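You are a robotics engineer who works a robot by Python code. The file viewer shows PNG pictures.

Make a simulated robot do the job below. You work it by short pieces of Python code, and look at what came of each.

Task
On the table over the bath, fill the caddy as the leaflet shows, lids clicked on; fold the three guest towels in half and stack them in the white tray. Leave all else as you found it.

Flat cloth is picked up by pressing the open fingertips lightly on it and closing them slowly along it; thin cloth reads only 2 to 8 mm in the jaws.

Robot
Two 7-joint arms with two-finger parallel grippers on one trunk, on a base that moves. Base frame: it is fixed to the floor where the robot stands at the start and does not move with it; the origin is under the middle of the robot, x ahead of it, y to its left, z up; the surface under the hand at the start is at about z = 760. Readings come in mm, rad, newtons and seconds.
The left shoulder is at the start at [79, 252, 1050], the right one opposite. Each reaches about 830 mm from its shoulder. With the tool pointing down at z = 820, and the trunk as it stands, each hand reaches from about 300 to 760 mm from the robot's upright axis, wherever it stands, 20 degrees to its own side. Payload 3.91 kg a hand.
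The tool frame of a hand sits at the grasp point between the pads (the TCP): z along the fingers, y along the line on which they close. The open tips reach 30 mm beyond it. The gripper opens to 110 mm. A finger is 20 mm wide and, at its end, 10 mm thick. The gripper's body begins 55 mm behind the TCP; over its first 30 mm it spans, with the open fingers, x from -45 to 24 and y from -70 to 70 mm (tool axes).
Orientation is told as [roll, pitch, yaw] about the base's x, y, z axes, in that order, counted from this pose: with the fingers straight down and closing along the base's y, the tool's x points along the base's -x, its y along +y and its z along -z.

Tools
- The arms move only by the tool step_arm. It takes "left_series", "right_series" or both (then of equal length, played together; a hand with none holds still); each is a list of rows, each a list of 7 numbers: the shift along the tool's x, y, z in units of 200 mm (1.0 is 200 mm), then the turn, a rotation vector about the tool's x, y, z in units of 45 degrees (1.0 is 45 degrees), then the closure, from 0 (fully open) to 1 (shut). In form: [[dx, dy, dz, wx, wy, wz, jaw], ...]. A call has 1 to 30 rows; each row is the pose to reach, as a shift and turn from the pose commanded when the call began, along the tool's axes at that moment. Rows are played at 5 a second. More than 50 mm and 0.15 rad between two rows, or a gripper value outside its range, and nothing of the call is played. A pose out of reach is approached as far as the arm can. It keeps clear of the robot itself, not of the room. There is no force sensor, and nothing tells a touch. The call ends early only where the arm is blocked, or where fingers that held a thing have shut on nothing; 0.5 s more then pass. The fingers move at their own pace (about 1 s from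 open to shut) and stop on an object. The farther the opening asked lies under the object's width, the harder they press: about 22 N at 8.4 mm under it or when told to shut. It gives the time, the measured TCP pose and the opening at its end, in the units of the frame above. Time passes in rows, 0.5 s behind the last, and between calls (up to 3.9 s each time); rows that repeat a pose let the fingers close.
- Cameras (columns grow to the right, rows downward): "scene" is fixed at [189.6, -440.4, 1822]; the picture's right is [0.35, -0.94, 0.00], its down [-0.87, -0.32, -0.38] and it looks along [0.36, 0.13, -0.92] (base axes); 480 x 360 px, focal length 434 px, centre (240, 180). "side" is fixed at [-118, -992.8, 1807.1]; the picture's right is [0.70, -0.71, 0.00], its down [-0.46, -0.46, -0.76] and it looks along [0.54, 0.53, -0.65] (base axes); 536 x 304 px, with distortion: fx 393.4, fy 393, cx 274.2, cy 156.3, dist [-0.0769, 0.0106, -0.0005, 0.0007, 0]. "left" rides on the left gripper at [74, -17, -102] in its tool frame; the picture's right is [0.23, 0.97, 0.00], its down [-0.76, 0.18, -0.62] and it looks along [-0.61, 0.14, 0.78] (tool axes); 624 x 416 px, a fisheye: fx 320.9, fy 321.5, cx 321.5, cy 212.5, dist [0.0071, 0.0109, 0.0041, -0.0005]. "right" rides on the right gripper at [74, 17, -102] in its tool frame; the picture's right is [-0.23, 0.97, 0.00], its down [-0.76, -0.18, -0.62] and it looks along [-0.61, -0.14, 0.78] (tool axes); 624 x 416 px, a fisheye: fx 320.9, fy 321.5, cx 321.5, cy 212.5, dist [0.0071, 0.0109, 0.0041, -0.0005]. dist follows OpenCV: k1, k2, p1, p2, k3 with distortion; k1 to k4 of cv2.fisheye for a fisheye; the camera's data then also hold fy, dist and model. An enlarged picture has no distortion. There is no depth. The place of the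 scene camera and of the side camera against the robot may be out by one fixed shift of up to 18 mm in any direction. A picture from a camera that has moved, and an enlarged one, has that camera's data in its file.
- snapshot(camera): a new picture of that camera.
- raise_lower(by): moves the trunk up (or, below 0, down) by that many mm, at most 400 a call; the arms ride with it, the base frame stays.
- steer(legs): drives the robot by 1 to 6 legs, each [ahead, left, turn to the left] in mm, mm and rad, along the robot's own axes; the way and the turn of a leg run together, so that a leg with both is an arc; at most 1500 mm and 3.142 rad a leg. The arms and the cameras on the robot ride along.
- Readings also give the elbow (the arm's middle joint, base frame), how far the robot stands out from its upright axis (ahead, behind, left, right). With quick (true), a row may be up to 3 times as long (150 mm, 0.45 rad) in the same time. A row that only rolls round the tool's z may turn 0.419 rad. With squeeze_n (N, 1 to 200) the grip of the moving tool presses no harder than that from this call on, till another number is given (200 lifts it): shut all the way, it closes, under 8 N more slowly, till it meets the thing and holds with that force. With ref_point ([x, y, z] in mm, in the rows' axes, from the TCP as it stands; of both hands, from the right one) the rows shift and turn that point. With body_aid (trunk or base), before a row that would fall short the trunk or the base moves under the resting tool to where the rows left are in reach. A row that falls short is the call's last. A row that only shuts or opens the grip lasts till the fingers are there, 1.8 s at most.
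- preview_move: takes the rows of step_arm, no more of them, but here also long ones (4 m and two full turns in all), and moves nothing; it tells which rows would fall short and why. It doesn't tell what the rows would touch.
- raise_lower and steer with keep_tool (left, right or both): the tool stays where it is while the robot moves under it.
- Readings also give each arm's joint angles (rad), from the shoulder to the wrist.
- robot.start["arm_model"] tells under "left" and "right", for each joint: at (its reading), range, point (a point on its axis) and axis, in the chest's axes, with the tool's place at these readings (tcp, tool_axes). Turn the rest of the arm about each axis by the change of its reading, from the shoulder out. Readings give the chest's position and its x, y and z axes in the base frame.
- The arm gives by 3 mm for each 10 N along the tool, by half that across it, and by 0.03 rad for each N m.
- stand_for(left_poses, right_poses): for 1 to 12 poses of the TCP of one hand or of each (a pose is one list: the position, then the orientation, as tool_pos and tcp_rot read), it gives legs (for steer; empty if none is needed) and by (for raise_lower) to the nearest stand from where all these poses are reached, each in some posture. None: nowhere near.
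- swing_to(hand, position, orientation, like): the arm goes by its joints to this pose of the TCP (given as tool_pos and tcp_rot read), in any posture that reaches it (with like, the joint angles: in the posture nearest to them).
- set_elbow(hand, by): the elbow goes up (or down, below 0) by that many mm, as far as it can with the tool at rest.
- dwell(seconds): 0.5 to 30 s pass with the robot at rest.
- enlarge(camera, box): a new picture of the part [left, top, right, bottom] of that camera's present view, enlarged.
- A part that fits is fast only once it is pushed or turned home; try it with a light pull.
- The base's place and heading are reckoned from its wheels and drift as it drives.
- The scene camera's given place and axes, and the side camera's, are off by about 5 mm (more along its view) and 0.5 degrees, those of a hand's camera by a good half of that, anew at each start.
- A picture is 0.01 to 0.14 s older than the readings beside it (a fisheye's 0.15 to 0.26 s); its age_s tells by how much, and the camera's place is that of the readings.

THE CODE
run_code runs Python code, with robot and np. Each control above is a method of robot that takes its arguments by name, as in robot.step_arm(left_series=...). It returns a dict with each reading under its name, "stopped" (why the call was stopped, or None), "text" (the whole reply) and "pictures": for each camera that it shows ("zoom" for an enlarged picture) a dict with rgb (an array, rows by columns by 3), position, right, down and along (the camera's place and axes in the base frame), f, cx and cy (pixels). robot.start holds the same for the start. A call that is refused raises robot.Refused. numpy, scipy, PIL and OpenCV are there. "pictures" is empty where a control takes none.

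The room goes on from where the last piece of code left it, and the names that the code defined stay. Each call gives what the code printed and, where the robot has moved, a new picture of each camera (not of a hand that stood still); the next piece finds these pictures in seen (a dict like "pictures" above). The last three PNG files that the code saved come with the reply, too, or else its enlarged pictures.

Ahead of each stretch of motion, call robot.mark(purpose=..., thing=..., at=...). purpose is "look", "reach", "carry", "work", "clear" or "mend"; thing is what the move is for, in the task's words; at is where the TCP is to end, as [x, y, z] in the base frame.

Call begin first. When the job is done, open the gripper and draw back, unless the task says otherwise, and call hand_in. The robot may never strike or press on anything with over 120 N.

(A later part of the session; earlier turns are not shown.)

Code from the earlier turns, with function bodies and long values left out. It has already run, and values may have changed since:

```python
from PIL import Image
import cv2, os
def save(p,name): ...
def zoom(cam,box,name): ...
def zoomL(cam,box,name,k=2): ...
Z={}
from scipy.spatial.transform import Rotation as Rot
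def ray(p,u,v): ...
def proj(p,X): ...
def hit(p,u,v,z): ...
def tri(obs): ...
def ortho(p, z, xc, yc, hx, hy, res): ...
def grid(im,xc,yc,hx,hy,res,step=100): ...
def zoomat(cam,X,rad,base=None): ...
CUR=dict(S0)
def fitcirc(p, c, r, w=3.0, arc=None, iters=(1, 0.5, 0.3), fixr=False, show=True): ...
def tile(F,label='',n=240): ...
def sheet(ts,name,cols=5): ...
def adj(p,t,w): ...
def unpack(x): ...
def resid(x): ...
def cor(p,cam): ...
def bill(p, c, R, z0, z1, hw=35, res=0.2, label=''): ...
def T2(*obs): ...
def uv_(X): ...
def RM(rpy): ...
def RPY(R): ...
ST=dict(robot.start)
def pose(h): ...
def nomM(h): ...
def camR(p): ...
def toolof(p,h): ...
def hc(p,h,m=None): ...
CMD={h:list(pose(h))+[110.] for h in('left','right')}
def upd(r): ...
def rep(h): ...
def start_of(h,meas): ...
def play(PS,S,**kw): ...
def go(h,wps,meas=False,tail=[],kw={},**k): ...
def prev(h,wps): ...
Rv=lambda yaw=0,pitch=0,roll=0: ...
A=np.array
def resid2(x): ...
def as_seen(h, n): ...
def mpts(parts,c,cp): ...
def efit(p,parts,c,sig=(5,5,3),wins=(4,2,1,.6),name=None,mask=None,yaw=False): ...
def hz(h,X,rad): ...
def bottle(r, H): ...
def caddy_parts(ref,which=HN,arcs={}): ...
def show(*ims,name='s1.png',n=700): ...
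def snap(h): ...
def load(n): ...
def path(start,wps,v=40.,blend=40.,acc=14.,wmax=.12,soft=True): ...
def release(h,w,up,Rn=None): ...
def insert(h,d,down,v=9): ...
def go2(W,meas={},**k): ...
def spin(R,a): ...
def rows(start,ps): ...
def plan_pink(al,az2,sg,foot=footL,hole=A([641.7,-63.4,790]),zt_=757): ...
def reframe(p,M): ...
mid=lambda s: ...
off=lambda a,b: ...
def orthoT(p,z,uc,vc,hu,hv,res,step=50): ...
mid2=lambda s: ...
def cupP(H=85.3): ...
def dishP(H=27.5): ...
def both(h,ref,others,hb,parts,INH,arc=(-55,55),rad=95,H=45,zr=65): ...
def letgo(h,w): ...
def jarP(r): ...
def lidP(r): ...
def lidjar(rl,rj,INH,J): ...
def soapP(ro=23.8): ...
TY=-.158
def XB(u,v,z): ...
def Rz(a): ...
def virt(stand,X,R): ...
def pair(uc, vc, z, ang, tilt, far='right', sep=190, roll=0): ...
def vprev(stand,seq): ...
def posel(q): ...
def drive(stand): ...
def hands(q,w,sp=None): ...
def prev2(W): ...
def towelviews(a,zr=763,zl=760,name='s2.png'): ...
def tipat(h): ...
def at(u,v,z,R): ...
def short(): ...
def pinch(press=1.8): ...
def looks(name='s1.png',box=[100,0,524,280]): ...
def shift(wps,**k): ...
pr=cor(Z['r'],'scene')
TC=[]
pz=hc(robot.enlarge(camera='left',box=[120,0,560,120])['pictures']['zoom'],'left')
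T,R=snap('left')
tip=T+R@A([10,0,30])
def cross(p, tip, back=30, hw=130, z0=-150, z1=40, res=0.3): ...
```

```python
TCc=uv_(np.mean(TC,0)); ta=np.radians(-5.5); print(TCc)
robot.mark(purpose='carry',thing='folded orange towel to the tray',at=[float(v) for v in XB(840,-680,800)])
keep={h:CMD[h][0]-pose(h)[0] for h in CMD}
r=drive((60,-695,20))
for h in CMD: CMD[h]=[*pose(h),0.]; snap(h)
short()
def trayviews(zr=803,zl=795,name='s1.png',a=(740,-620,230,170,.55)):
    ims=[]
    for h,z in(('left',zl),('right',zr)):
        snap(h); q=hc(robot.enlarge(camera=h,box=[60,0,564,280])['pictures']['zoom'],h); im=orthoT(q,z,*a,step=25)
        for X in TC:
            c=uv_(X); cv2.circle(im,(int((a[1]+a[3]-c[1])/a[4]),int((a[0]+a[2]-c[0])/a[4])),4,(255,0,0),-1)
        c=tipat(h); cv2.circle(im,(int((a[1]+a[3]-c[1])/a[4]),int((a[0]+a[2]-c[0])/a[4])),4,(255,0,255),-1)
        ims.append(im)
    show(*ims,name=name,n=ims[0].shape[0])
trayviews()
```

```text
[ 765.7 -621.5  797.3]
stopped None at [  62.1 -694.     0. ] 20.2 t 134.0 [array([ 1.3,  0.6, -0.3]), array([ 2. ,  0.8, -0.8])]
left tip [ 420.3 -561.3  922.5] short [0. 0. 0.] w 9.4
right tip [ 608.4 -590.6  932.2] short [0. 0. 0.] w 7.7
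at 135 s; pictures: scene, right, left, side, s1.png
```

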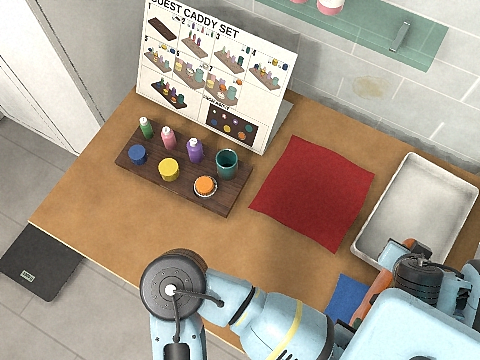

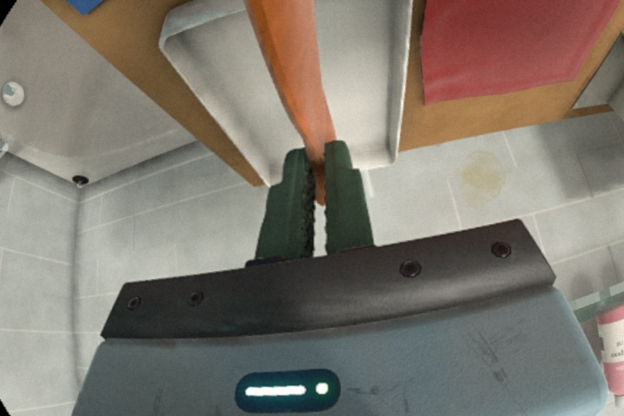

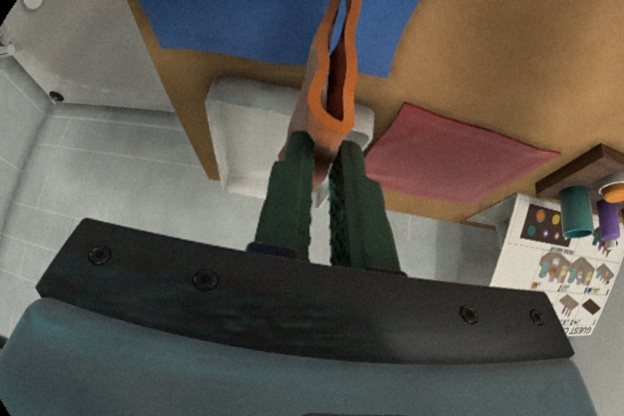

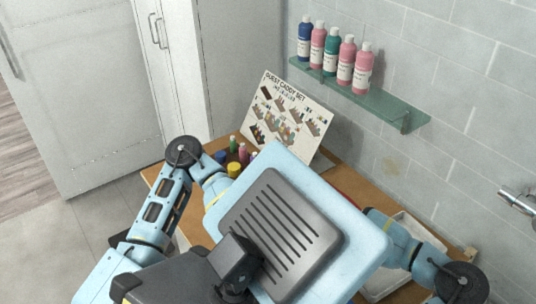

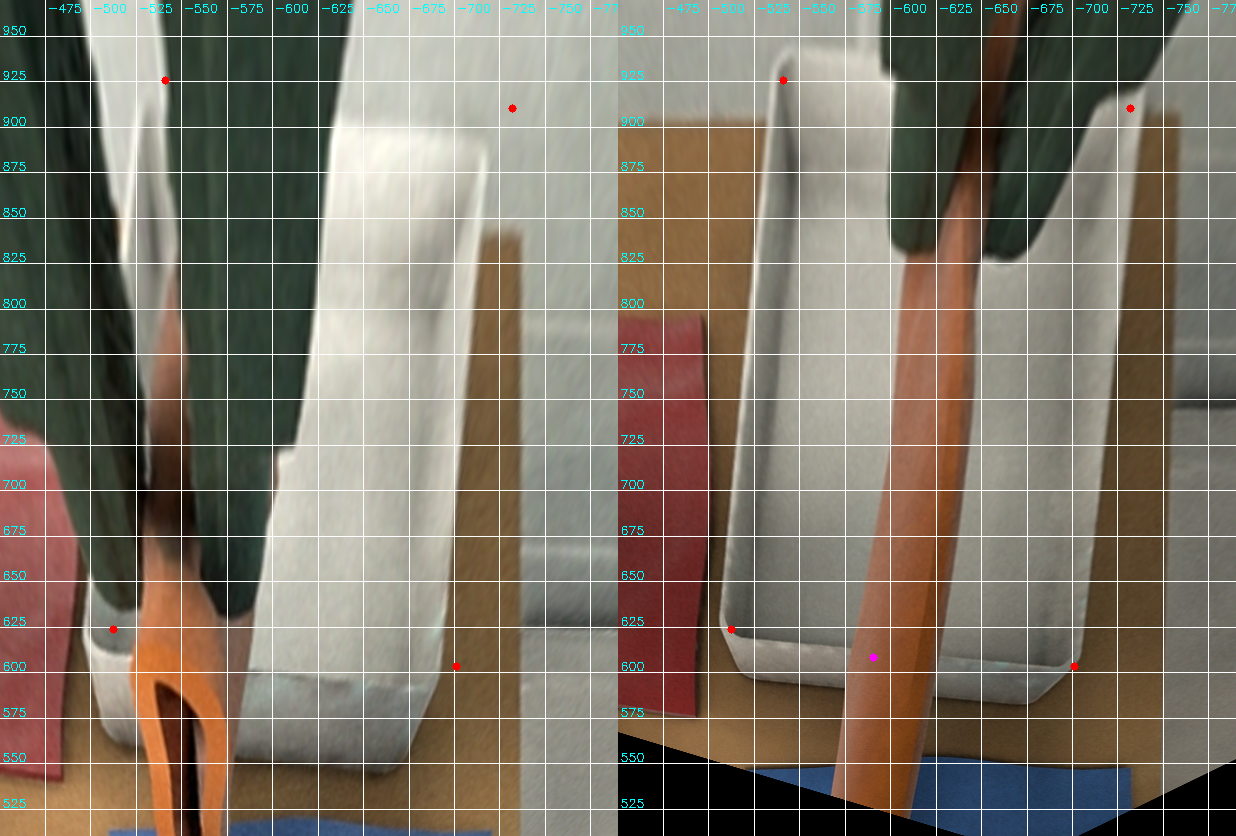

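```python
Ta=A([np.cos(ta+TY),np.sin(ta+TY),0]); Ts=A([-Ta[1],Ta[0],0])
TRc=XB(768,-622,766.5)
def lay(pts,do=True,**k):
    T,R=CMD['right'][:2]; tip=T+R@A([10,0,30])
    D=[(TRc+Ta*p[0]+Ts*p[1]+[0,0,p[2]]-tip,)+tuple(p[3:]) for p in pts]
    if do: r=shift(D,**k); short(); return r
    prev2({h:[(CMD[h][0]+d[0],CMD[h][1],0) for d in D] for h in CMD})
lay([(71,76,160),(71,76,116),(71,52,104),(71,-44,16),(71,-52,12),(71,-52,90)],do=False)
```

```text
every row is in reach
at 136 s; pictures: scene, side
```

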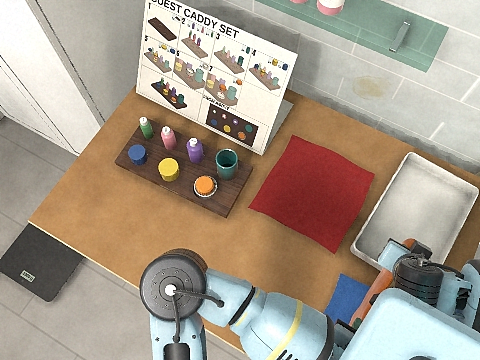

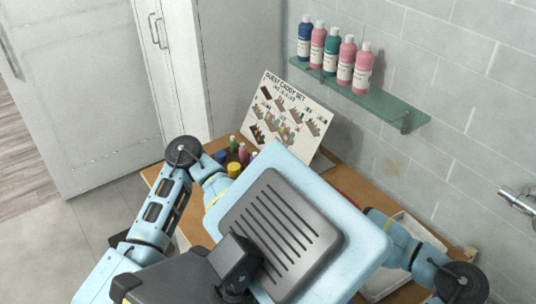

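```python
r=lay([(71,74,166),(71,74,114,14),(71,44,98,12)],v=30,acc=8,blend=14)
def crossview(name='s2.png',extra=None):
    pz=hc(robot.enlarge(camera='left',box=[60,0,600,160])['pictures']['zoom'],'left')
    T,R=snap('left'); im=cross(pz,T+R@A([10,0,30]))
    pr_=robot.enlarge(camera='right',box=[60,0,600,160])['pictures']['zoom']['rgb'][::-1,::-1]
    show(im,pr_,name=name,n=630)
crossview()
```

```text
left [ 551.3 -650.3  885.1] [0.007, -0.602, -0.234] w 9.4 elbow [ 300.9 -358.1 1089.9] q [2.27, 0.13, -1.77, 1.52, -1.98, 1.09, -2.02]
right [ 731.4 -709.9  894.3] [0.007, -0.606, -0.225] w 7.5 elbow [ 409.1 -904.9 1070.9] q [2.21, 0.21, -1.74, 0.91, 1.16, -1.24, 1.23]
left tip [ 655.5 -555.9  854.7] short [ 0.5 -0.4 -0.1] w 9.4
right tip [ 842.8 -586.4  863.9] short [-0.5 -1.3 -0.6] w 7.5
at 140 s; pictures: scene, right, left, side, s2.png
```

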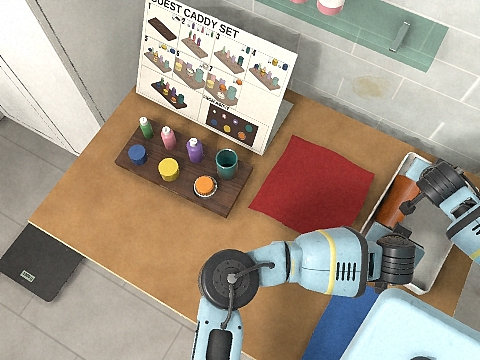

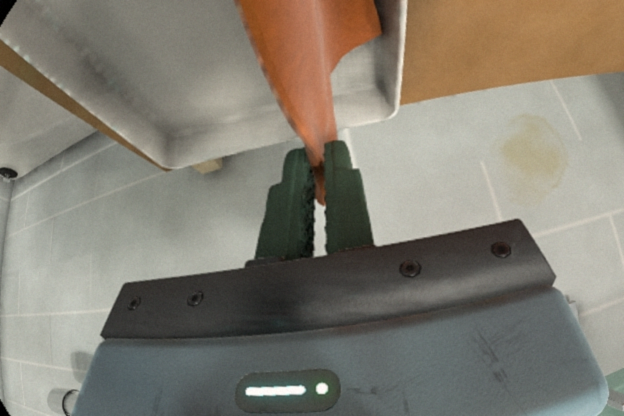

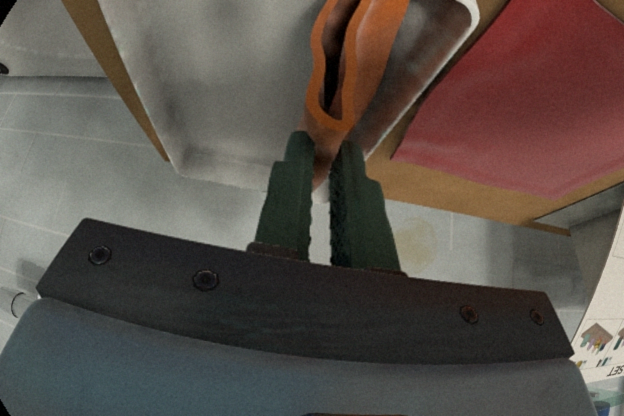

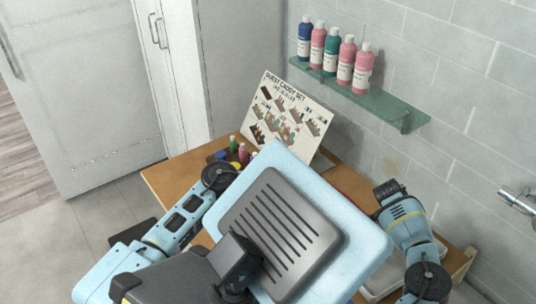

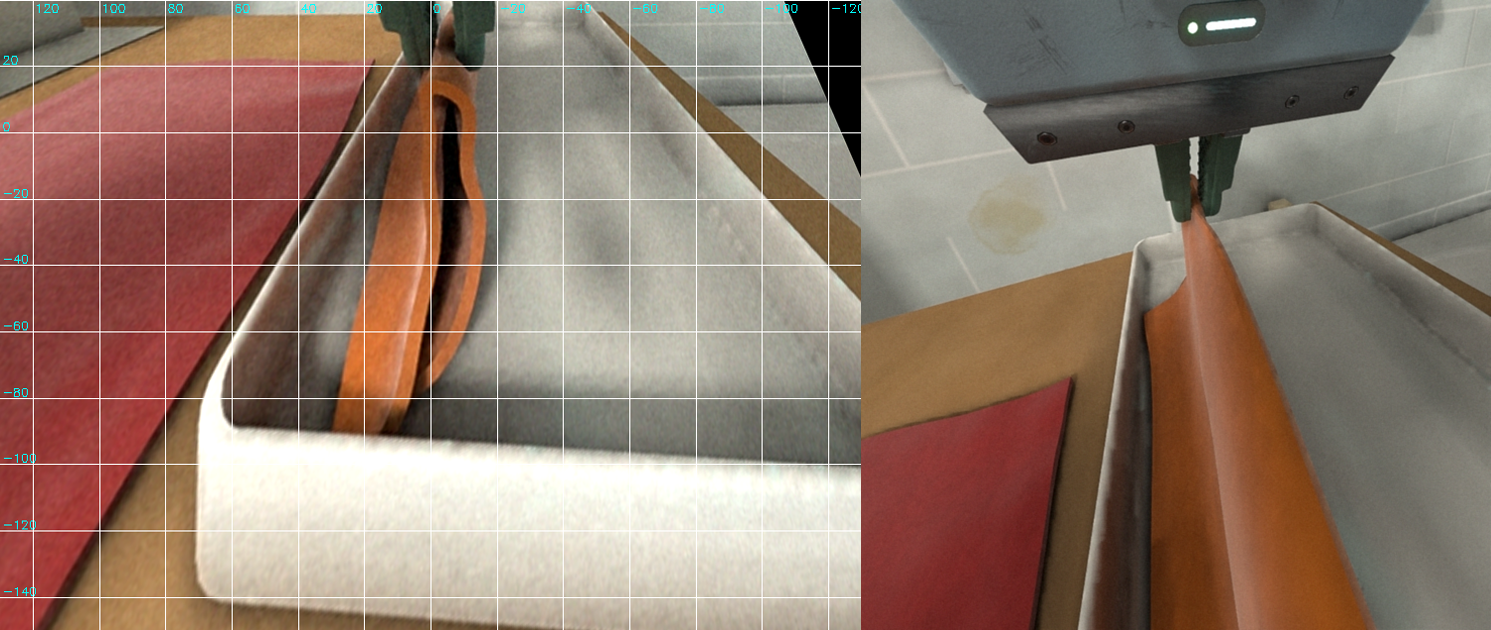

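```python
r=lay([(71,-38,20),(71,-50,12,10)],v=18,acc=8,blend=8)
crossview('s1.png')
pc=zoomat('scene',XB(765,-620,770),190); Image.fromarray(pc['rgb']).resize((960,720),Image.LANCZOS).save('s2.png')
```

```text
left [ 527.3 -741.   799.4] [0.003, -0.597, -0.232] w 9.4 elbow [ 312.  -440.1 1036.1] q [2.13, -0.12, -1.84, 1.36, -2.13, 1.07, -1.85]
right [ 708.  -799.7  809.3] [0.005, -0.608, -0.225] w 7.7 elbow [ 403.1 -998.9 1043.1] q [2.15, 0.49, -1.86, 1.25, 1.04, -1.12, 1.39]
left tip [ 645.9 -649.3  769. ] short [ 0.1 -0.1  0.2] w 9.4
right tip [ 833.9 -678.8  779. ] short [-0.3 -0.1  0.4] w 7.7
at 143 s; pictures: scene, right, left, side, s1.png, s2.png
```

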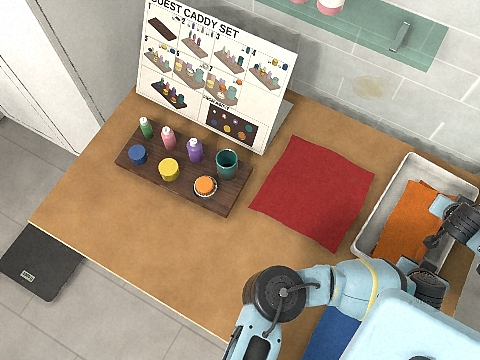

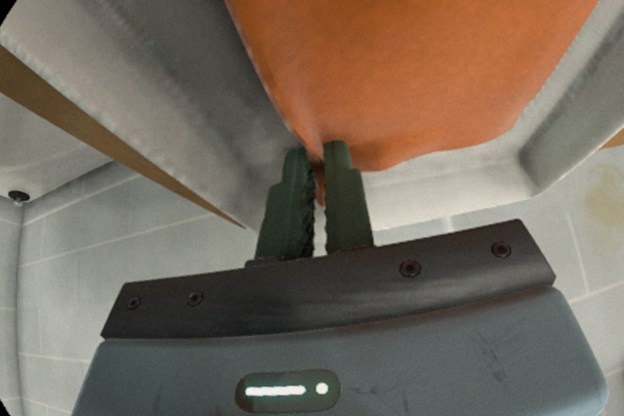

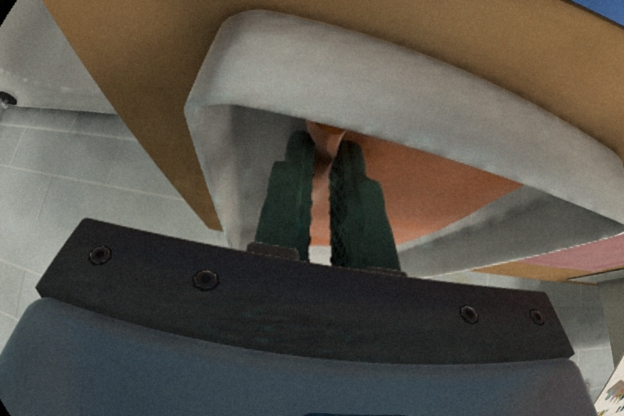

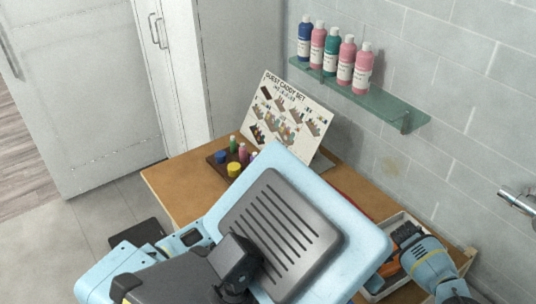

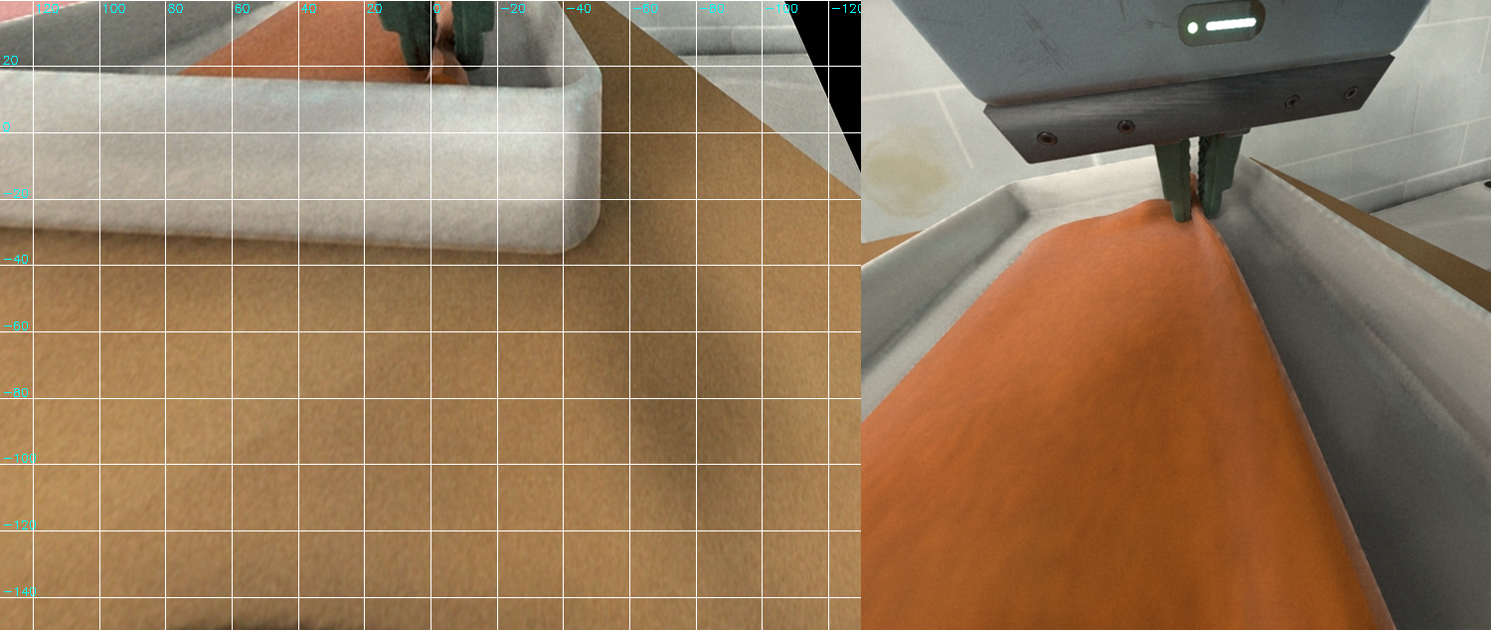

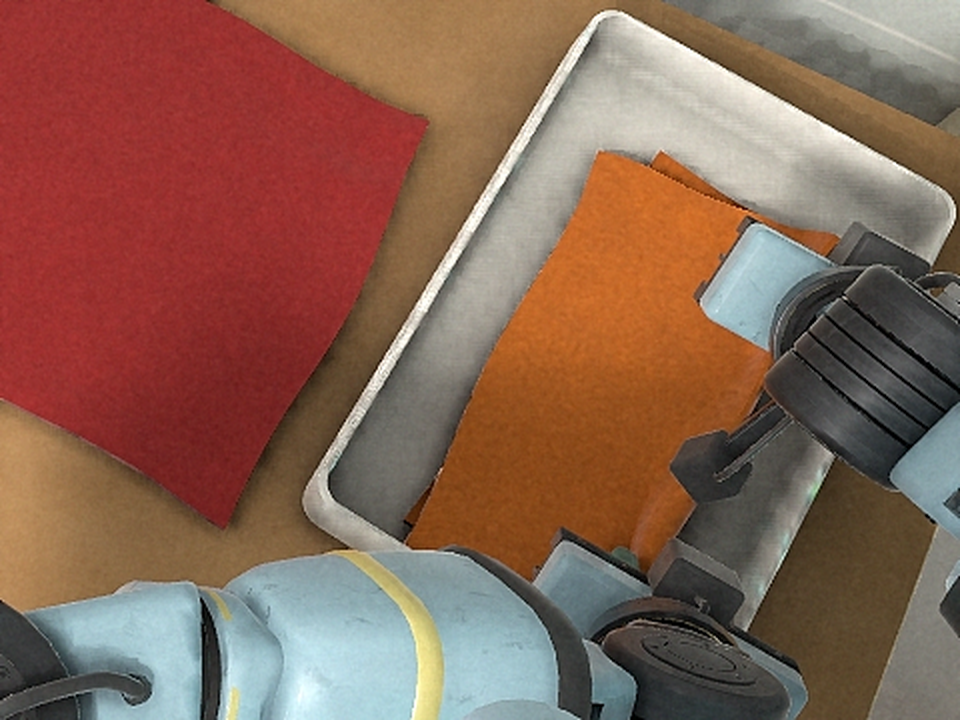

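```python
robot.mark(purpose='clear',thing='orange towel',at=[float(v) for v in CMD['right'][0]+[0,0,90]])
def drop(w=34,up=85,side=0):
    play({h:[(CMD[h][0]+[0,0,1],CMD[h][1],20),(CMD[h][0]+[0,0,3],CMD[h][1],w)] for h in CMD},{h:tuple(CMD[h]) for h in CMD})
    go2({h:[(CMD[h][0]+[0,0,45],CMD[h][1],w+4),(CMD[h][0]+[0,0,up]-Ta*25+Ts*side,CMD[h][1],w+12)] for h in CMD},v=28,blend=20); short()
drop(side=15)
def traytop(name='s1.png',z=766):
    pc=cor(zoomat('scene',XB(765,-620,770),190),'scene')
    q=reframe(pc,np.c_[Ta,Ts,[0,0,1]]); c=XB(TCc[0],TCc[1],0); a=(c@Ta,c@Ts,175,125,.4)
    im=ortho(q,z,*a); im=grid(im,0,0,*a[2:],step=25)
    pr_=robot.enlarge(camera='right',box=[60,0,600,220])['pictures']['zoom']
    im2=grid(ortho(reframe(hc(pr_,'right'),np.c_[Ta,Ts,[0,0,1]]),z+6,*a),0,0,*a[2:],step=25)
    pl_=robot.enlarge(camera='left',box=[60,0,600,220])['pictures']['zoom']
    im3=grid(ortho(reframe(hc(pl_,'left'),np.c_[Ta,Ts,[0,0,1]]),z-3,*a),0,0,*a[2:],step=25)
    show(im,im2,im3,name=name,n=im.shape[0])
traytop()
for n in ('pics/'+f_ for f_ in []): pass
```

```text
left [ 526.8 -741.3  802.6] [0.003, -0.597, -0.232] w 34.4 elbow [ 311.9 -440.  1038.1] q [2.13, -0.12, -1.84, 1.37, -2.12, 1.07, -1.85]
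right [ 708.  -800.9  811.4] [0.009, -0.595, -0.227] w 33.6 elbow [  403.2 -1000.   1044. ] q [2.15, 0.49, -1.85, 1.25, 1.06, -1.12, 1.38]
left [ 506.4 -720.4  886.9] [0.0, -0.6, -0.231] w 46.4 elbow [ 308.8 -404.9 1090.1] q [2.28, -0.02, -1.74, 1.56, -2.02, 1.19, -1.85]
right [ 688.3 -779.1  896.5] [0.003, -0.6, -0.224] w 45.8 elbow [  401.  -1002.1  1088. ] q [2.29, 0.5, -1.8, 1.36, 1.14, -1.28, 1.38]
left tip [ 622.1 -632.4  856.5] short [-0.3 -0.3 -0.3] w 46.4
right tip [ 811.  -661.6  866.1] short [ 0.5 -0.3 -0.4] w 45.8
at 145 s; pictures: scene, right, left, side, s1.png
```

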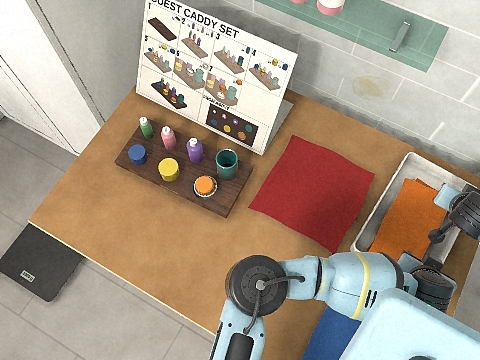

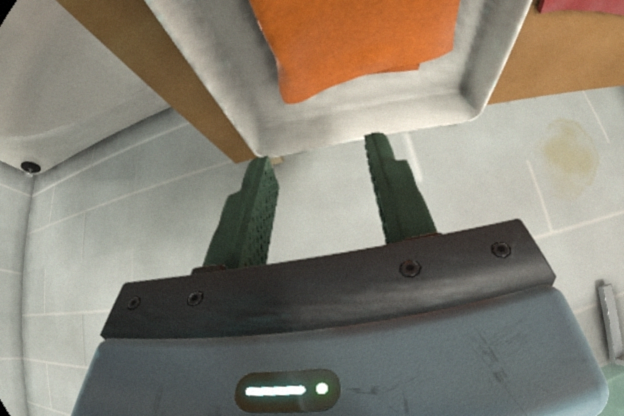

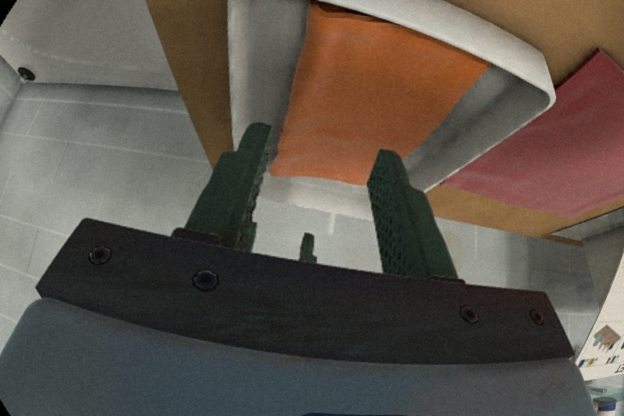

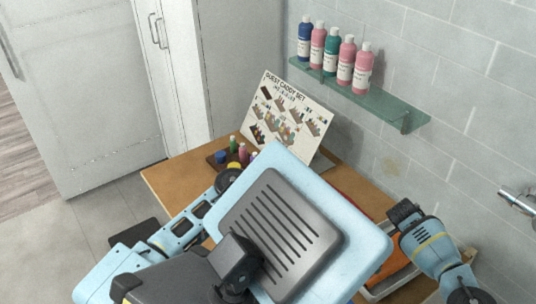

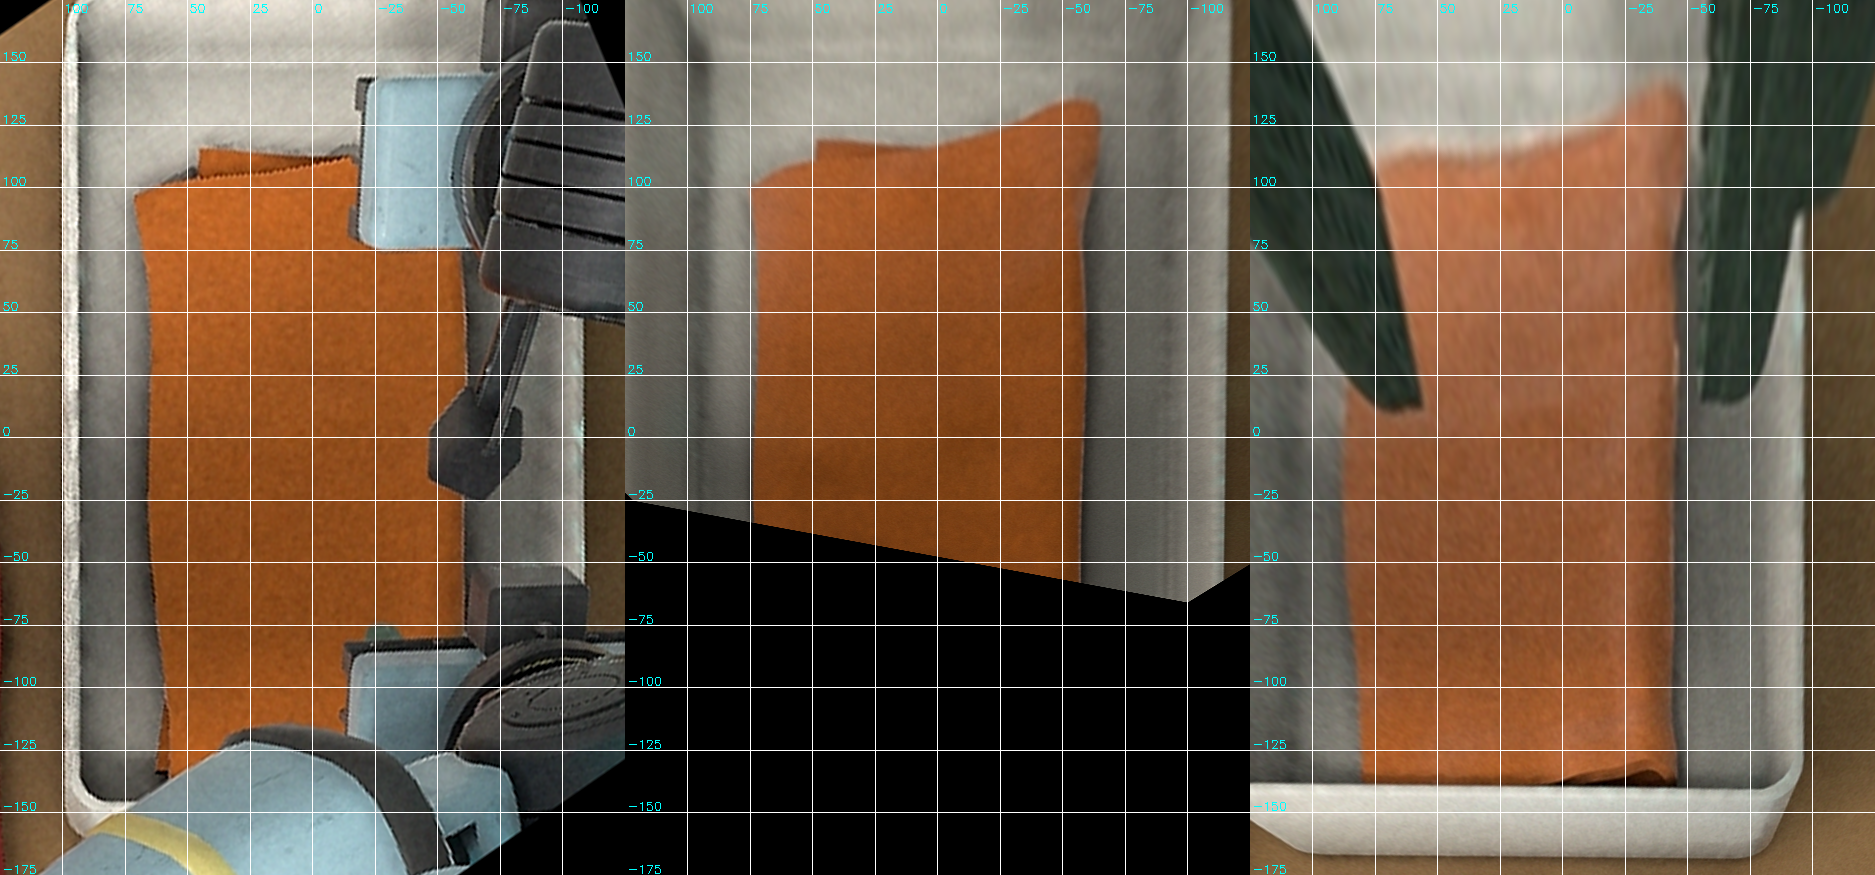

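```python
def trayP(a,s,h): return TRc+Ta*a+Ts*s+[0,0,h]
def attip(X,R): return X-R@A([10,0,30])
Rr=CMD['right'][1]
robot.mark(purpose='mend',thing='square the orange towel\'s top layer',at=[float(v) for v in attip(trayP(90,-24,8),Rr)])
W=[(attip(trayP(82,4,30),Rr),Rr,24),(attip(trayP(82,4,6),Rr),Rr,24,6)]
prev('right',W)
r=go('right',W,v=22,blend=10); short()
```

```text
every row is in reach
right [ 732.4 -750.3  808.3] [0.007, -0.602, -0.224] w 24.2 elbow [ 410. -935. 1031.] q [2.1, 0.3, -1.81, 0.97, 1.09, -1.1, 1.29]
left tip [ 621.8 -632.4  856.8] short [-0.6 -0.3 -0. ] w 46.4
right tip [ 850.1 -626.1  777.9] short [-0.1 -0.2  5.4] w 24.2
at 148 s; pictures: scene, right, side
```

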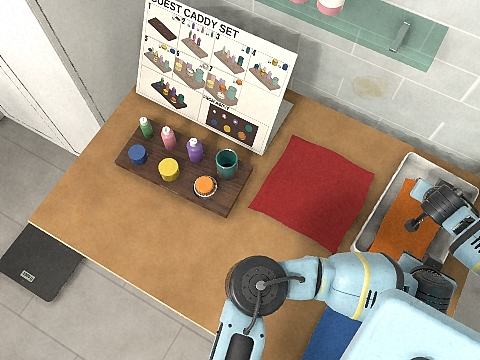

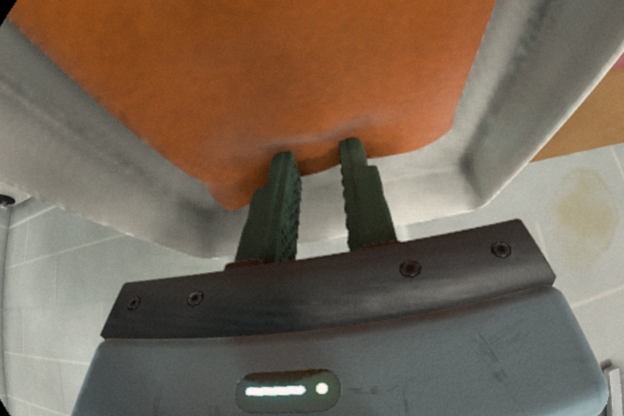

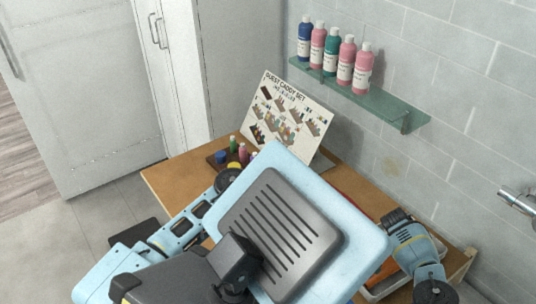

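```python
P,Rc,w=CMD['right']; m=pose('right')[0]; P=A([P[0],P[1],m[2]-.7])
r=go('right',[(P,Rc,w),(P+Ta*3.5-Ts*12,Rc,w)],v=6,blend=.4); short()
traytop('s2.png')
```

```text
right [ 732.6 -762.2  808.8] [0.009, -0.595, -0.225] w 24.3 elbow [ 409.  -946.9 1031.9] q [2.1, 0.33, -1.8, 1.0, 1.09, -1.1, 1.28]
left tip [ 622.1 -632.4  856.9] short [-0.3 -0.3  0.1] w 46.4
right tip [ 851.9 -637.7  778.4] short [-0.2  0.3  1.2] w 24.3
at 149 s; pictures: scene, right, side, s2.png
```

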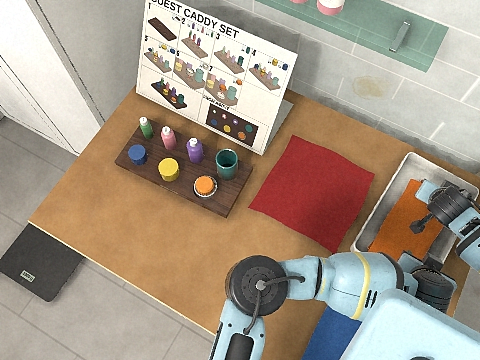

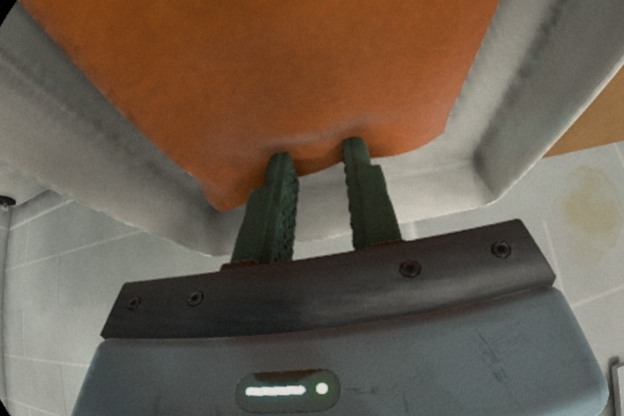

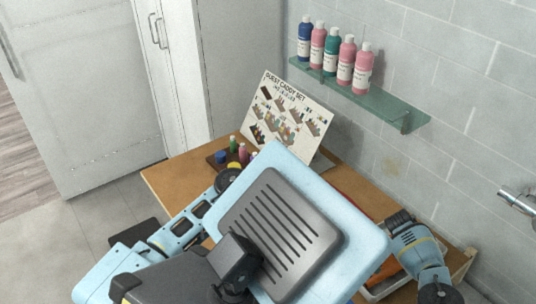

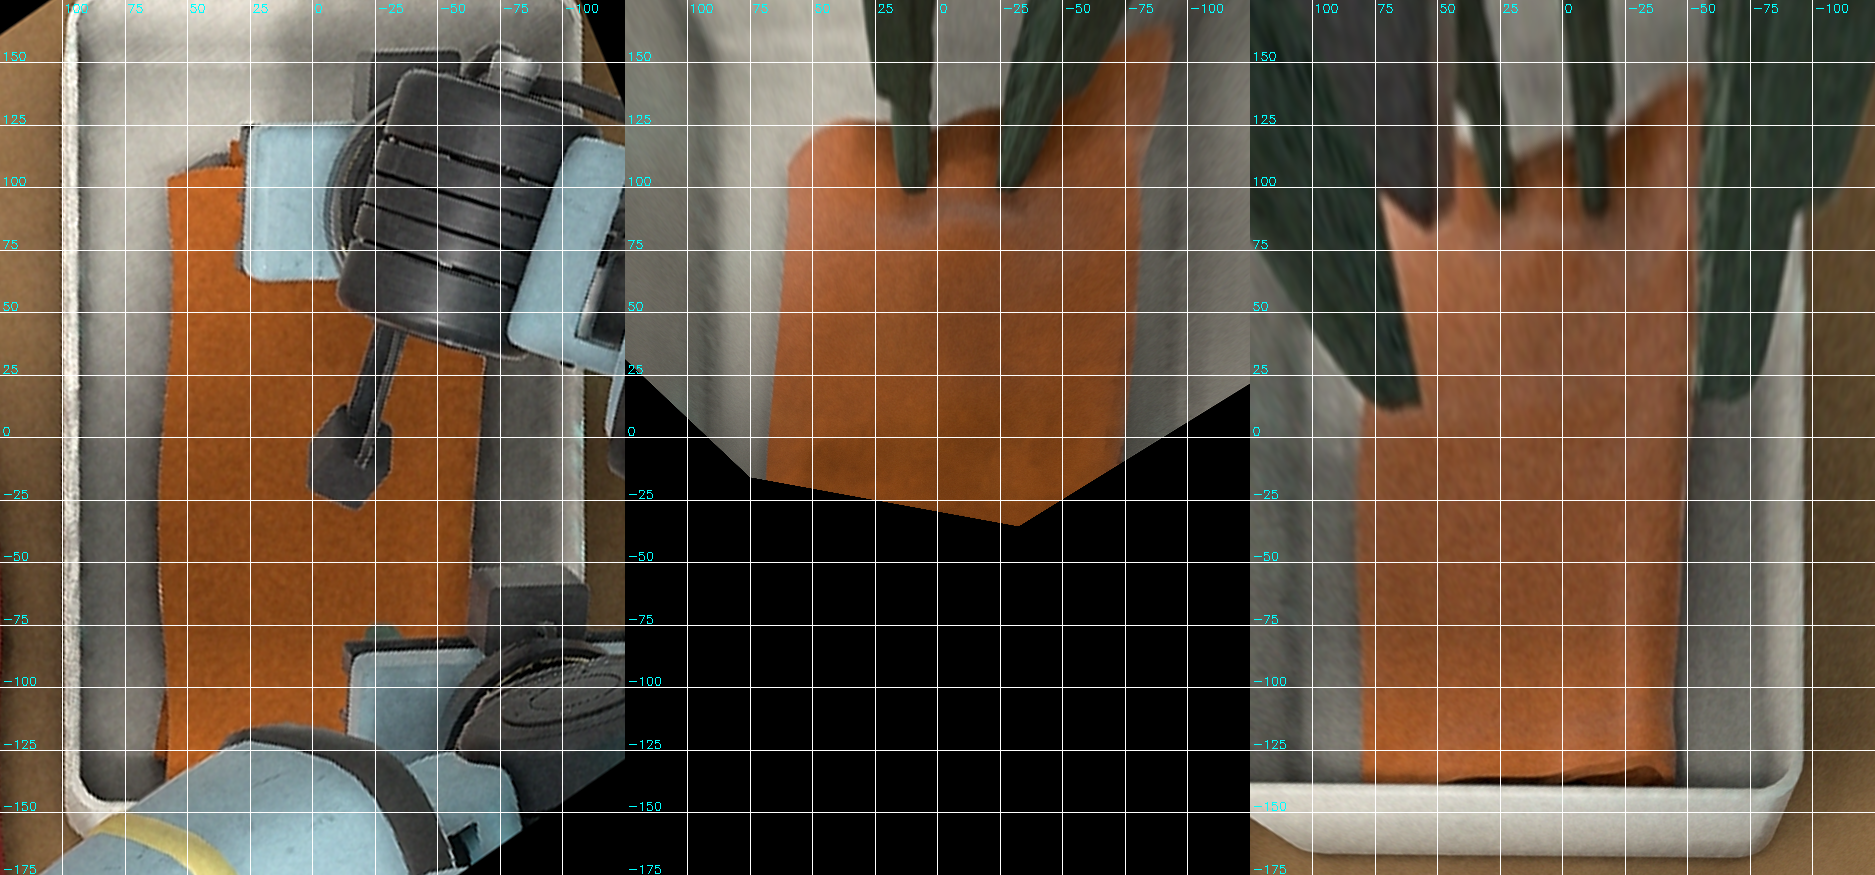

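```python
P,Rc,w=CMD['right']; P=P-Ta*4+Ts*15
Rroll=Rot.from_rotvec(Ta*-.2).as_matrix()@Rr
def fingerat(a,s,h,R,w,side=1): return trayP(a,s,h)-R@A([10,side*(w/2+5),30])
W=[(P,Rc,w,7),(P+[0,0,16],Rc,w,8),(fingerat(86,66,26,Rroll,40),Rroll,40,14)]
prev('right',W+[(fingerat(86,66,7,Rroll,40),Rroll,40)])
r=go('right',W,v=14,blend=1.5); short()
traytop('s1.png')
```

```text
right hand would fall short: row 3, 4 (row 3: the arm would meet the other arm; short by 10.0 mm and 0.052 rad; the last pose is in reach with the trunk moved by -50.0 mm; with body_aid the robot looks for a place from which the rows are in reach)
right [ 745.6 -715.6  826.3] [-0.197, -0.587, -0.114] w 38.1 elbow [ 396.9 -836.8 1041.7] q [2.16, -0.01, -2.08, 0.55, 1.4, -1.13, 1.08]
left tip [ 622.4 -632.8  856.8] short [-0.1 -0.8 -0. ] w 46.4
right tip [ 857.1 -594.9  796.3] short [-2.4 -6.5 -0.9] w 38.1
at 151 s; pictures: scene, right, side, s1.png
```

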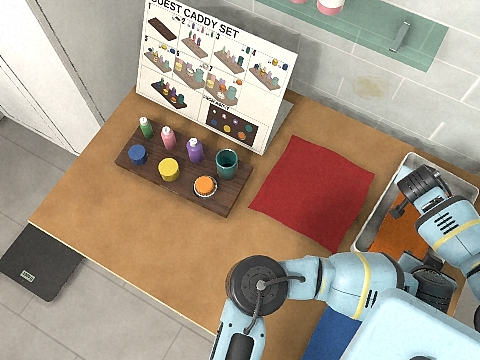

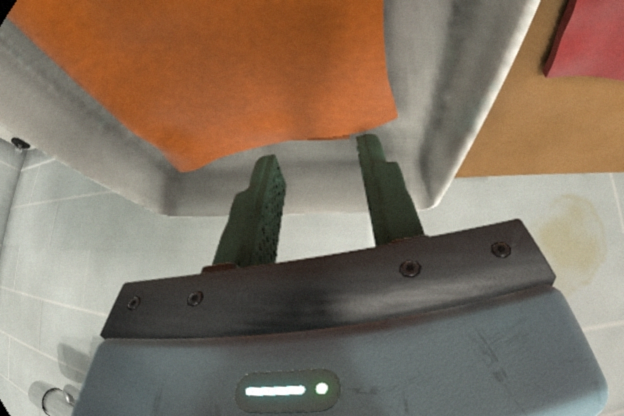

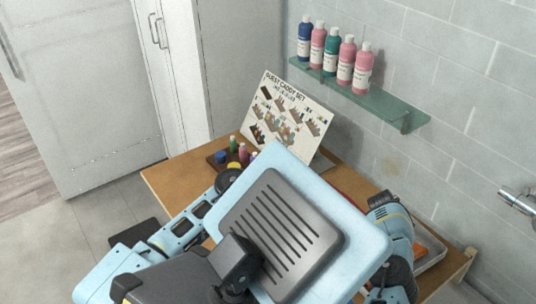

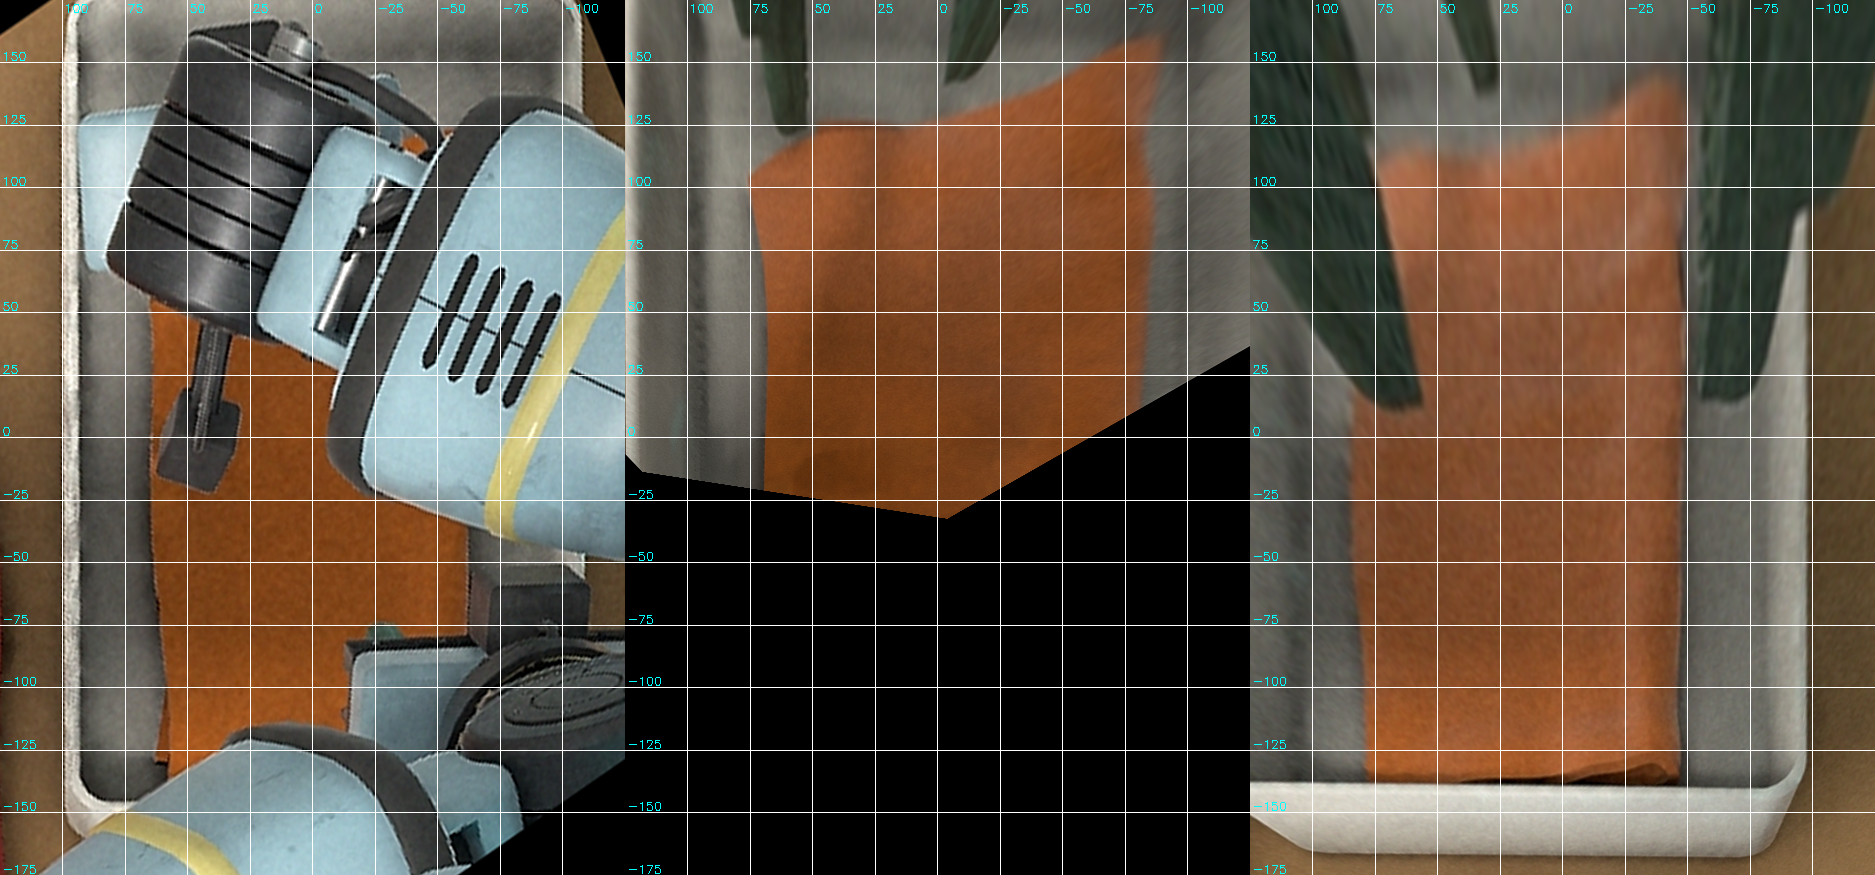

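```python
CMD['right']=[*pose('right'),40.]
PL,RLc,wl=CMD['left']
W={'left':[(PL-Ta*75+Ts*45+[0,0,15],RLc,52)],'right':[(fingerat(86,65,22,Rroll,40),Rroll,40,4),(fingerat(86,65,7,Rroll,40),Rroll,40,5)]}
prev2(W)
r=go2(W,v=30,blend=3); short()
T,R=pose('right'); F_=T+R@A([10,ST['right_gripper_width']/2+5,30])-TRc; print(F_@Ta,F_@Ts,F_[2])
```

```text
every row is in reach
left [ 445.6 -658.1  902. ] [-0.002, -0.599, -0.229] w 51.0 elbow [ 291.  -334.  1110.9] q [2.35, 0.21, -1.74, 1.93, -2.03, 1.25, -1.72]
right [ 748.9 -709.9  812.6] [-0.229, -0.581, -0.1] w 39.5 elbow [ 377.8 -791.1 1008. ] q [2.06, -0.16, -2.07, 0.21, 1.44, -1.12, 0.9]
left tip [ 552.2 -580.5  871.6] short [ 0.2 -0.4 -0.2] w 51.0
right tip [ 859.3 -589.6  782.7] short [1.1 0.2 4.4] w 39.5
87.15033783671973 65.31919781731973 11.492194225502658
at 154 s; pictures: scene, right, left, side
```

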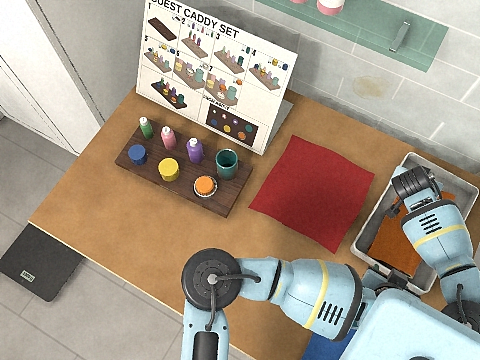

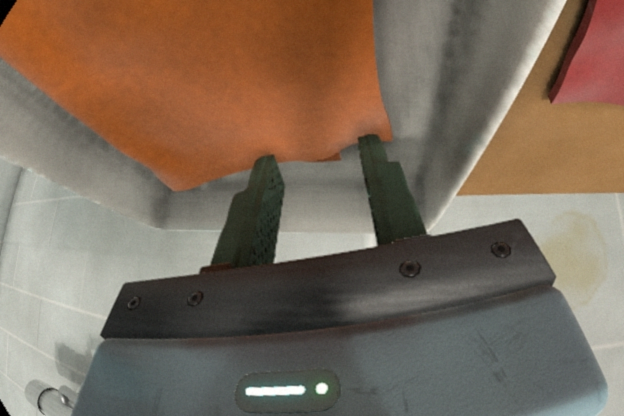

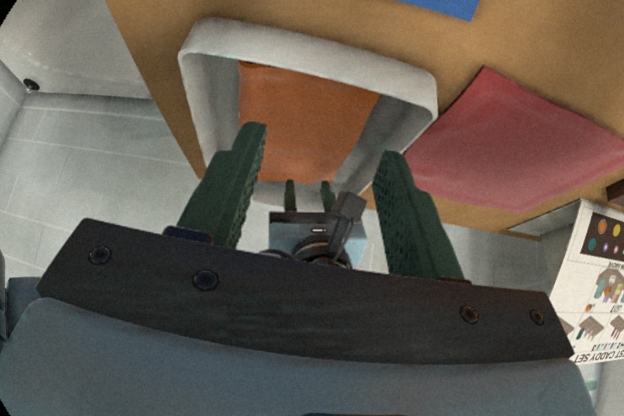

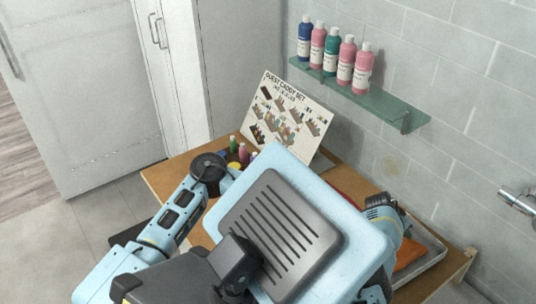

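```python
def fz(name):
    p=robot.enlarge(camera='right',box=[220,60,440,210])['pictures']['zoom']['rgb'][::-1,::-1]; return p
i0=fz(0)
P,Rc,w=CMD['right']; m=pose('right')[0]; P=A([P[0],P[1],m[2]-1.5])
r=go('right',[(P,Rc,w),(P+Ta*7-Ts*15-[0,0,.7],Rc,w)],v=5,blend=.4); short()
i1=fz(0); show(i0,i1,name='s2.png',n=640); traytop('s3.png')
```

```text
right [ 751.1 -724.5  812.8] [-0.23, -0.578, -0.096] w 40.0 elbow [ 392.  -823.9 1023.8] q [2.11, -0.05, -2.08, 0.41, 1.42, -1.12, 0.99]
left tip [ 552.2 -580.2  871.7] short [ 0.2 -0.1 -0.1] w 51.0
right tip [ 863.7 -603.7  782.9] short [0.3 1.9 2.4] w 40.0
at 156 s; pictures: scene, right, side, s2.png, s3.png
```

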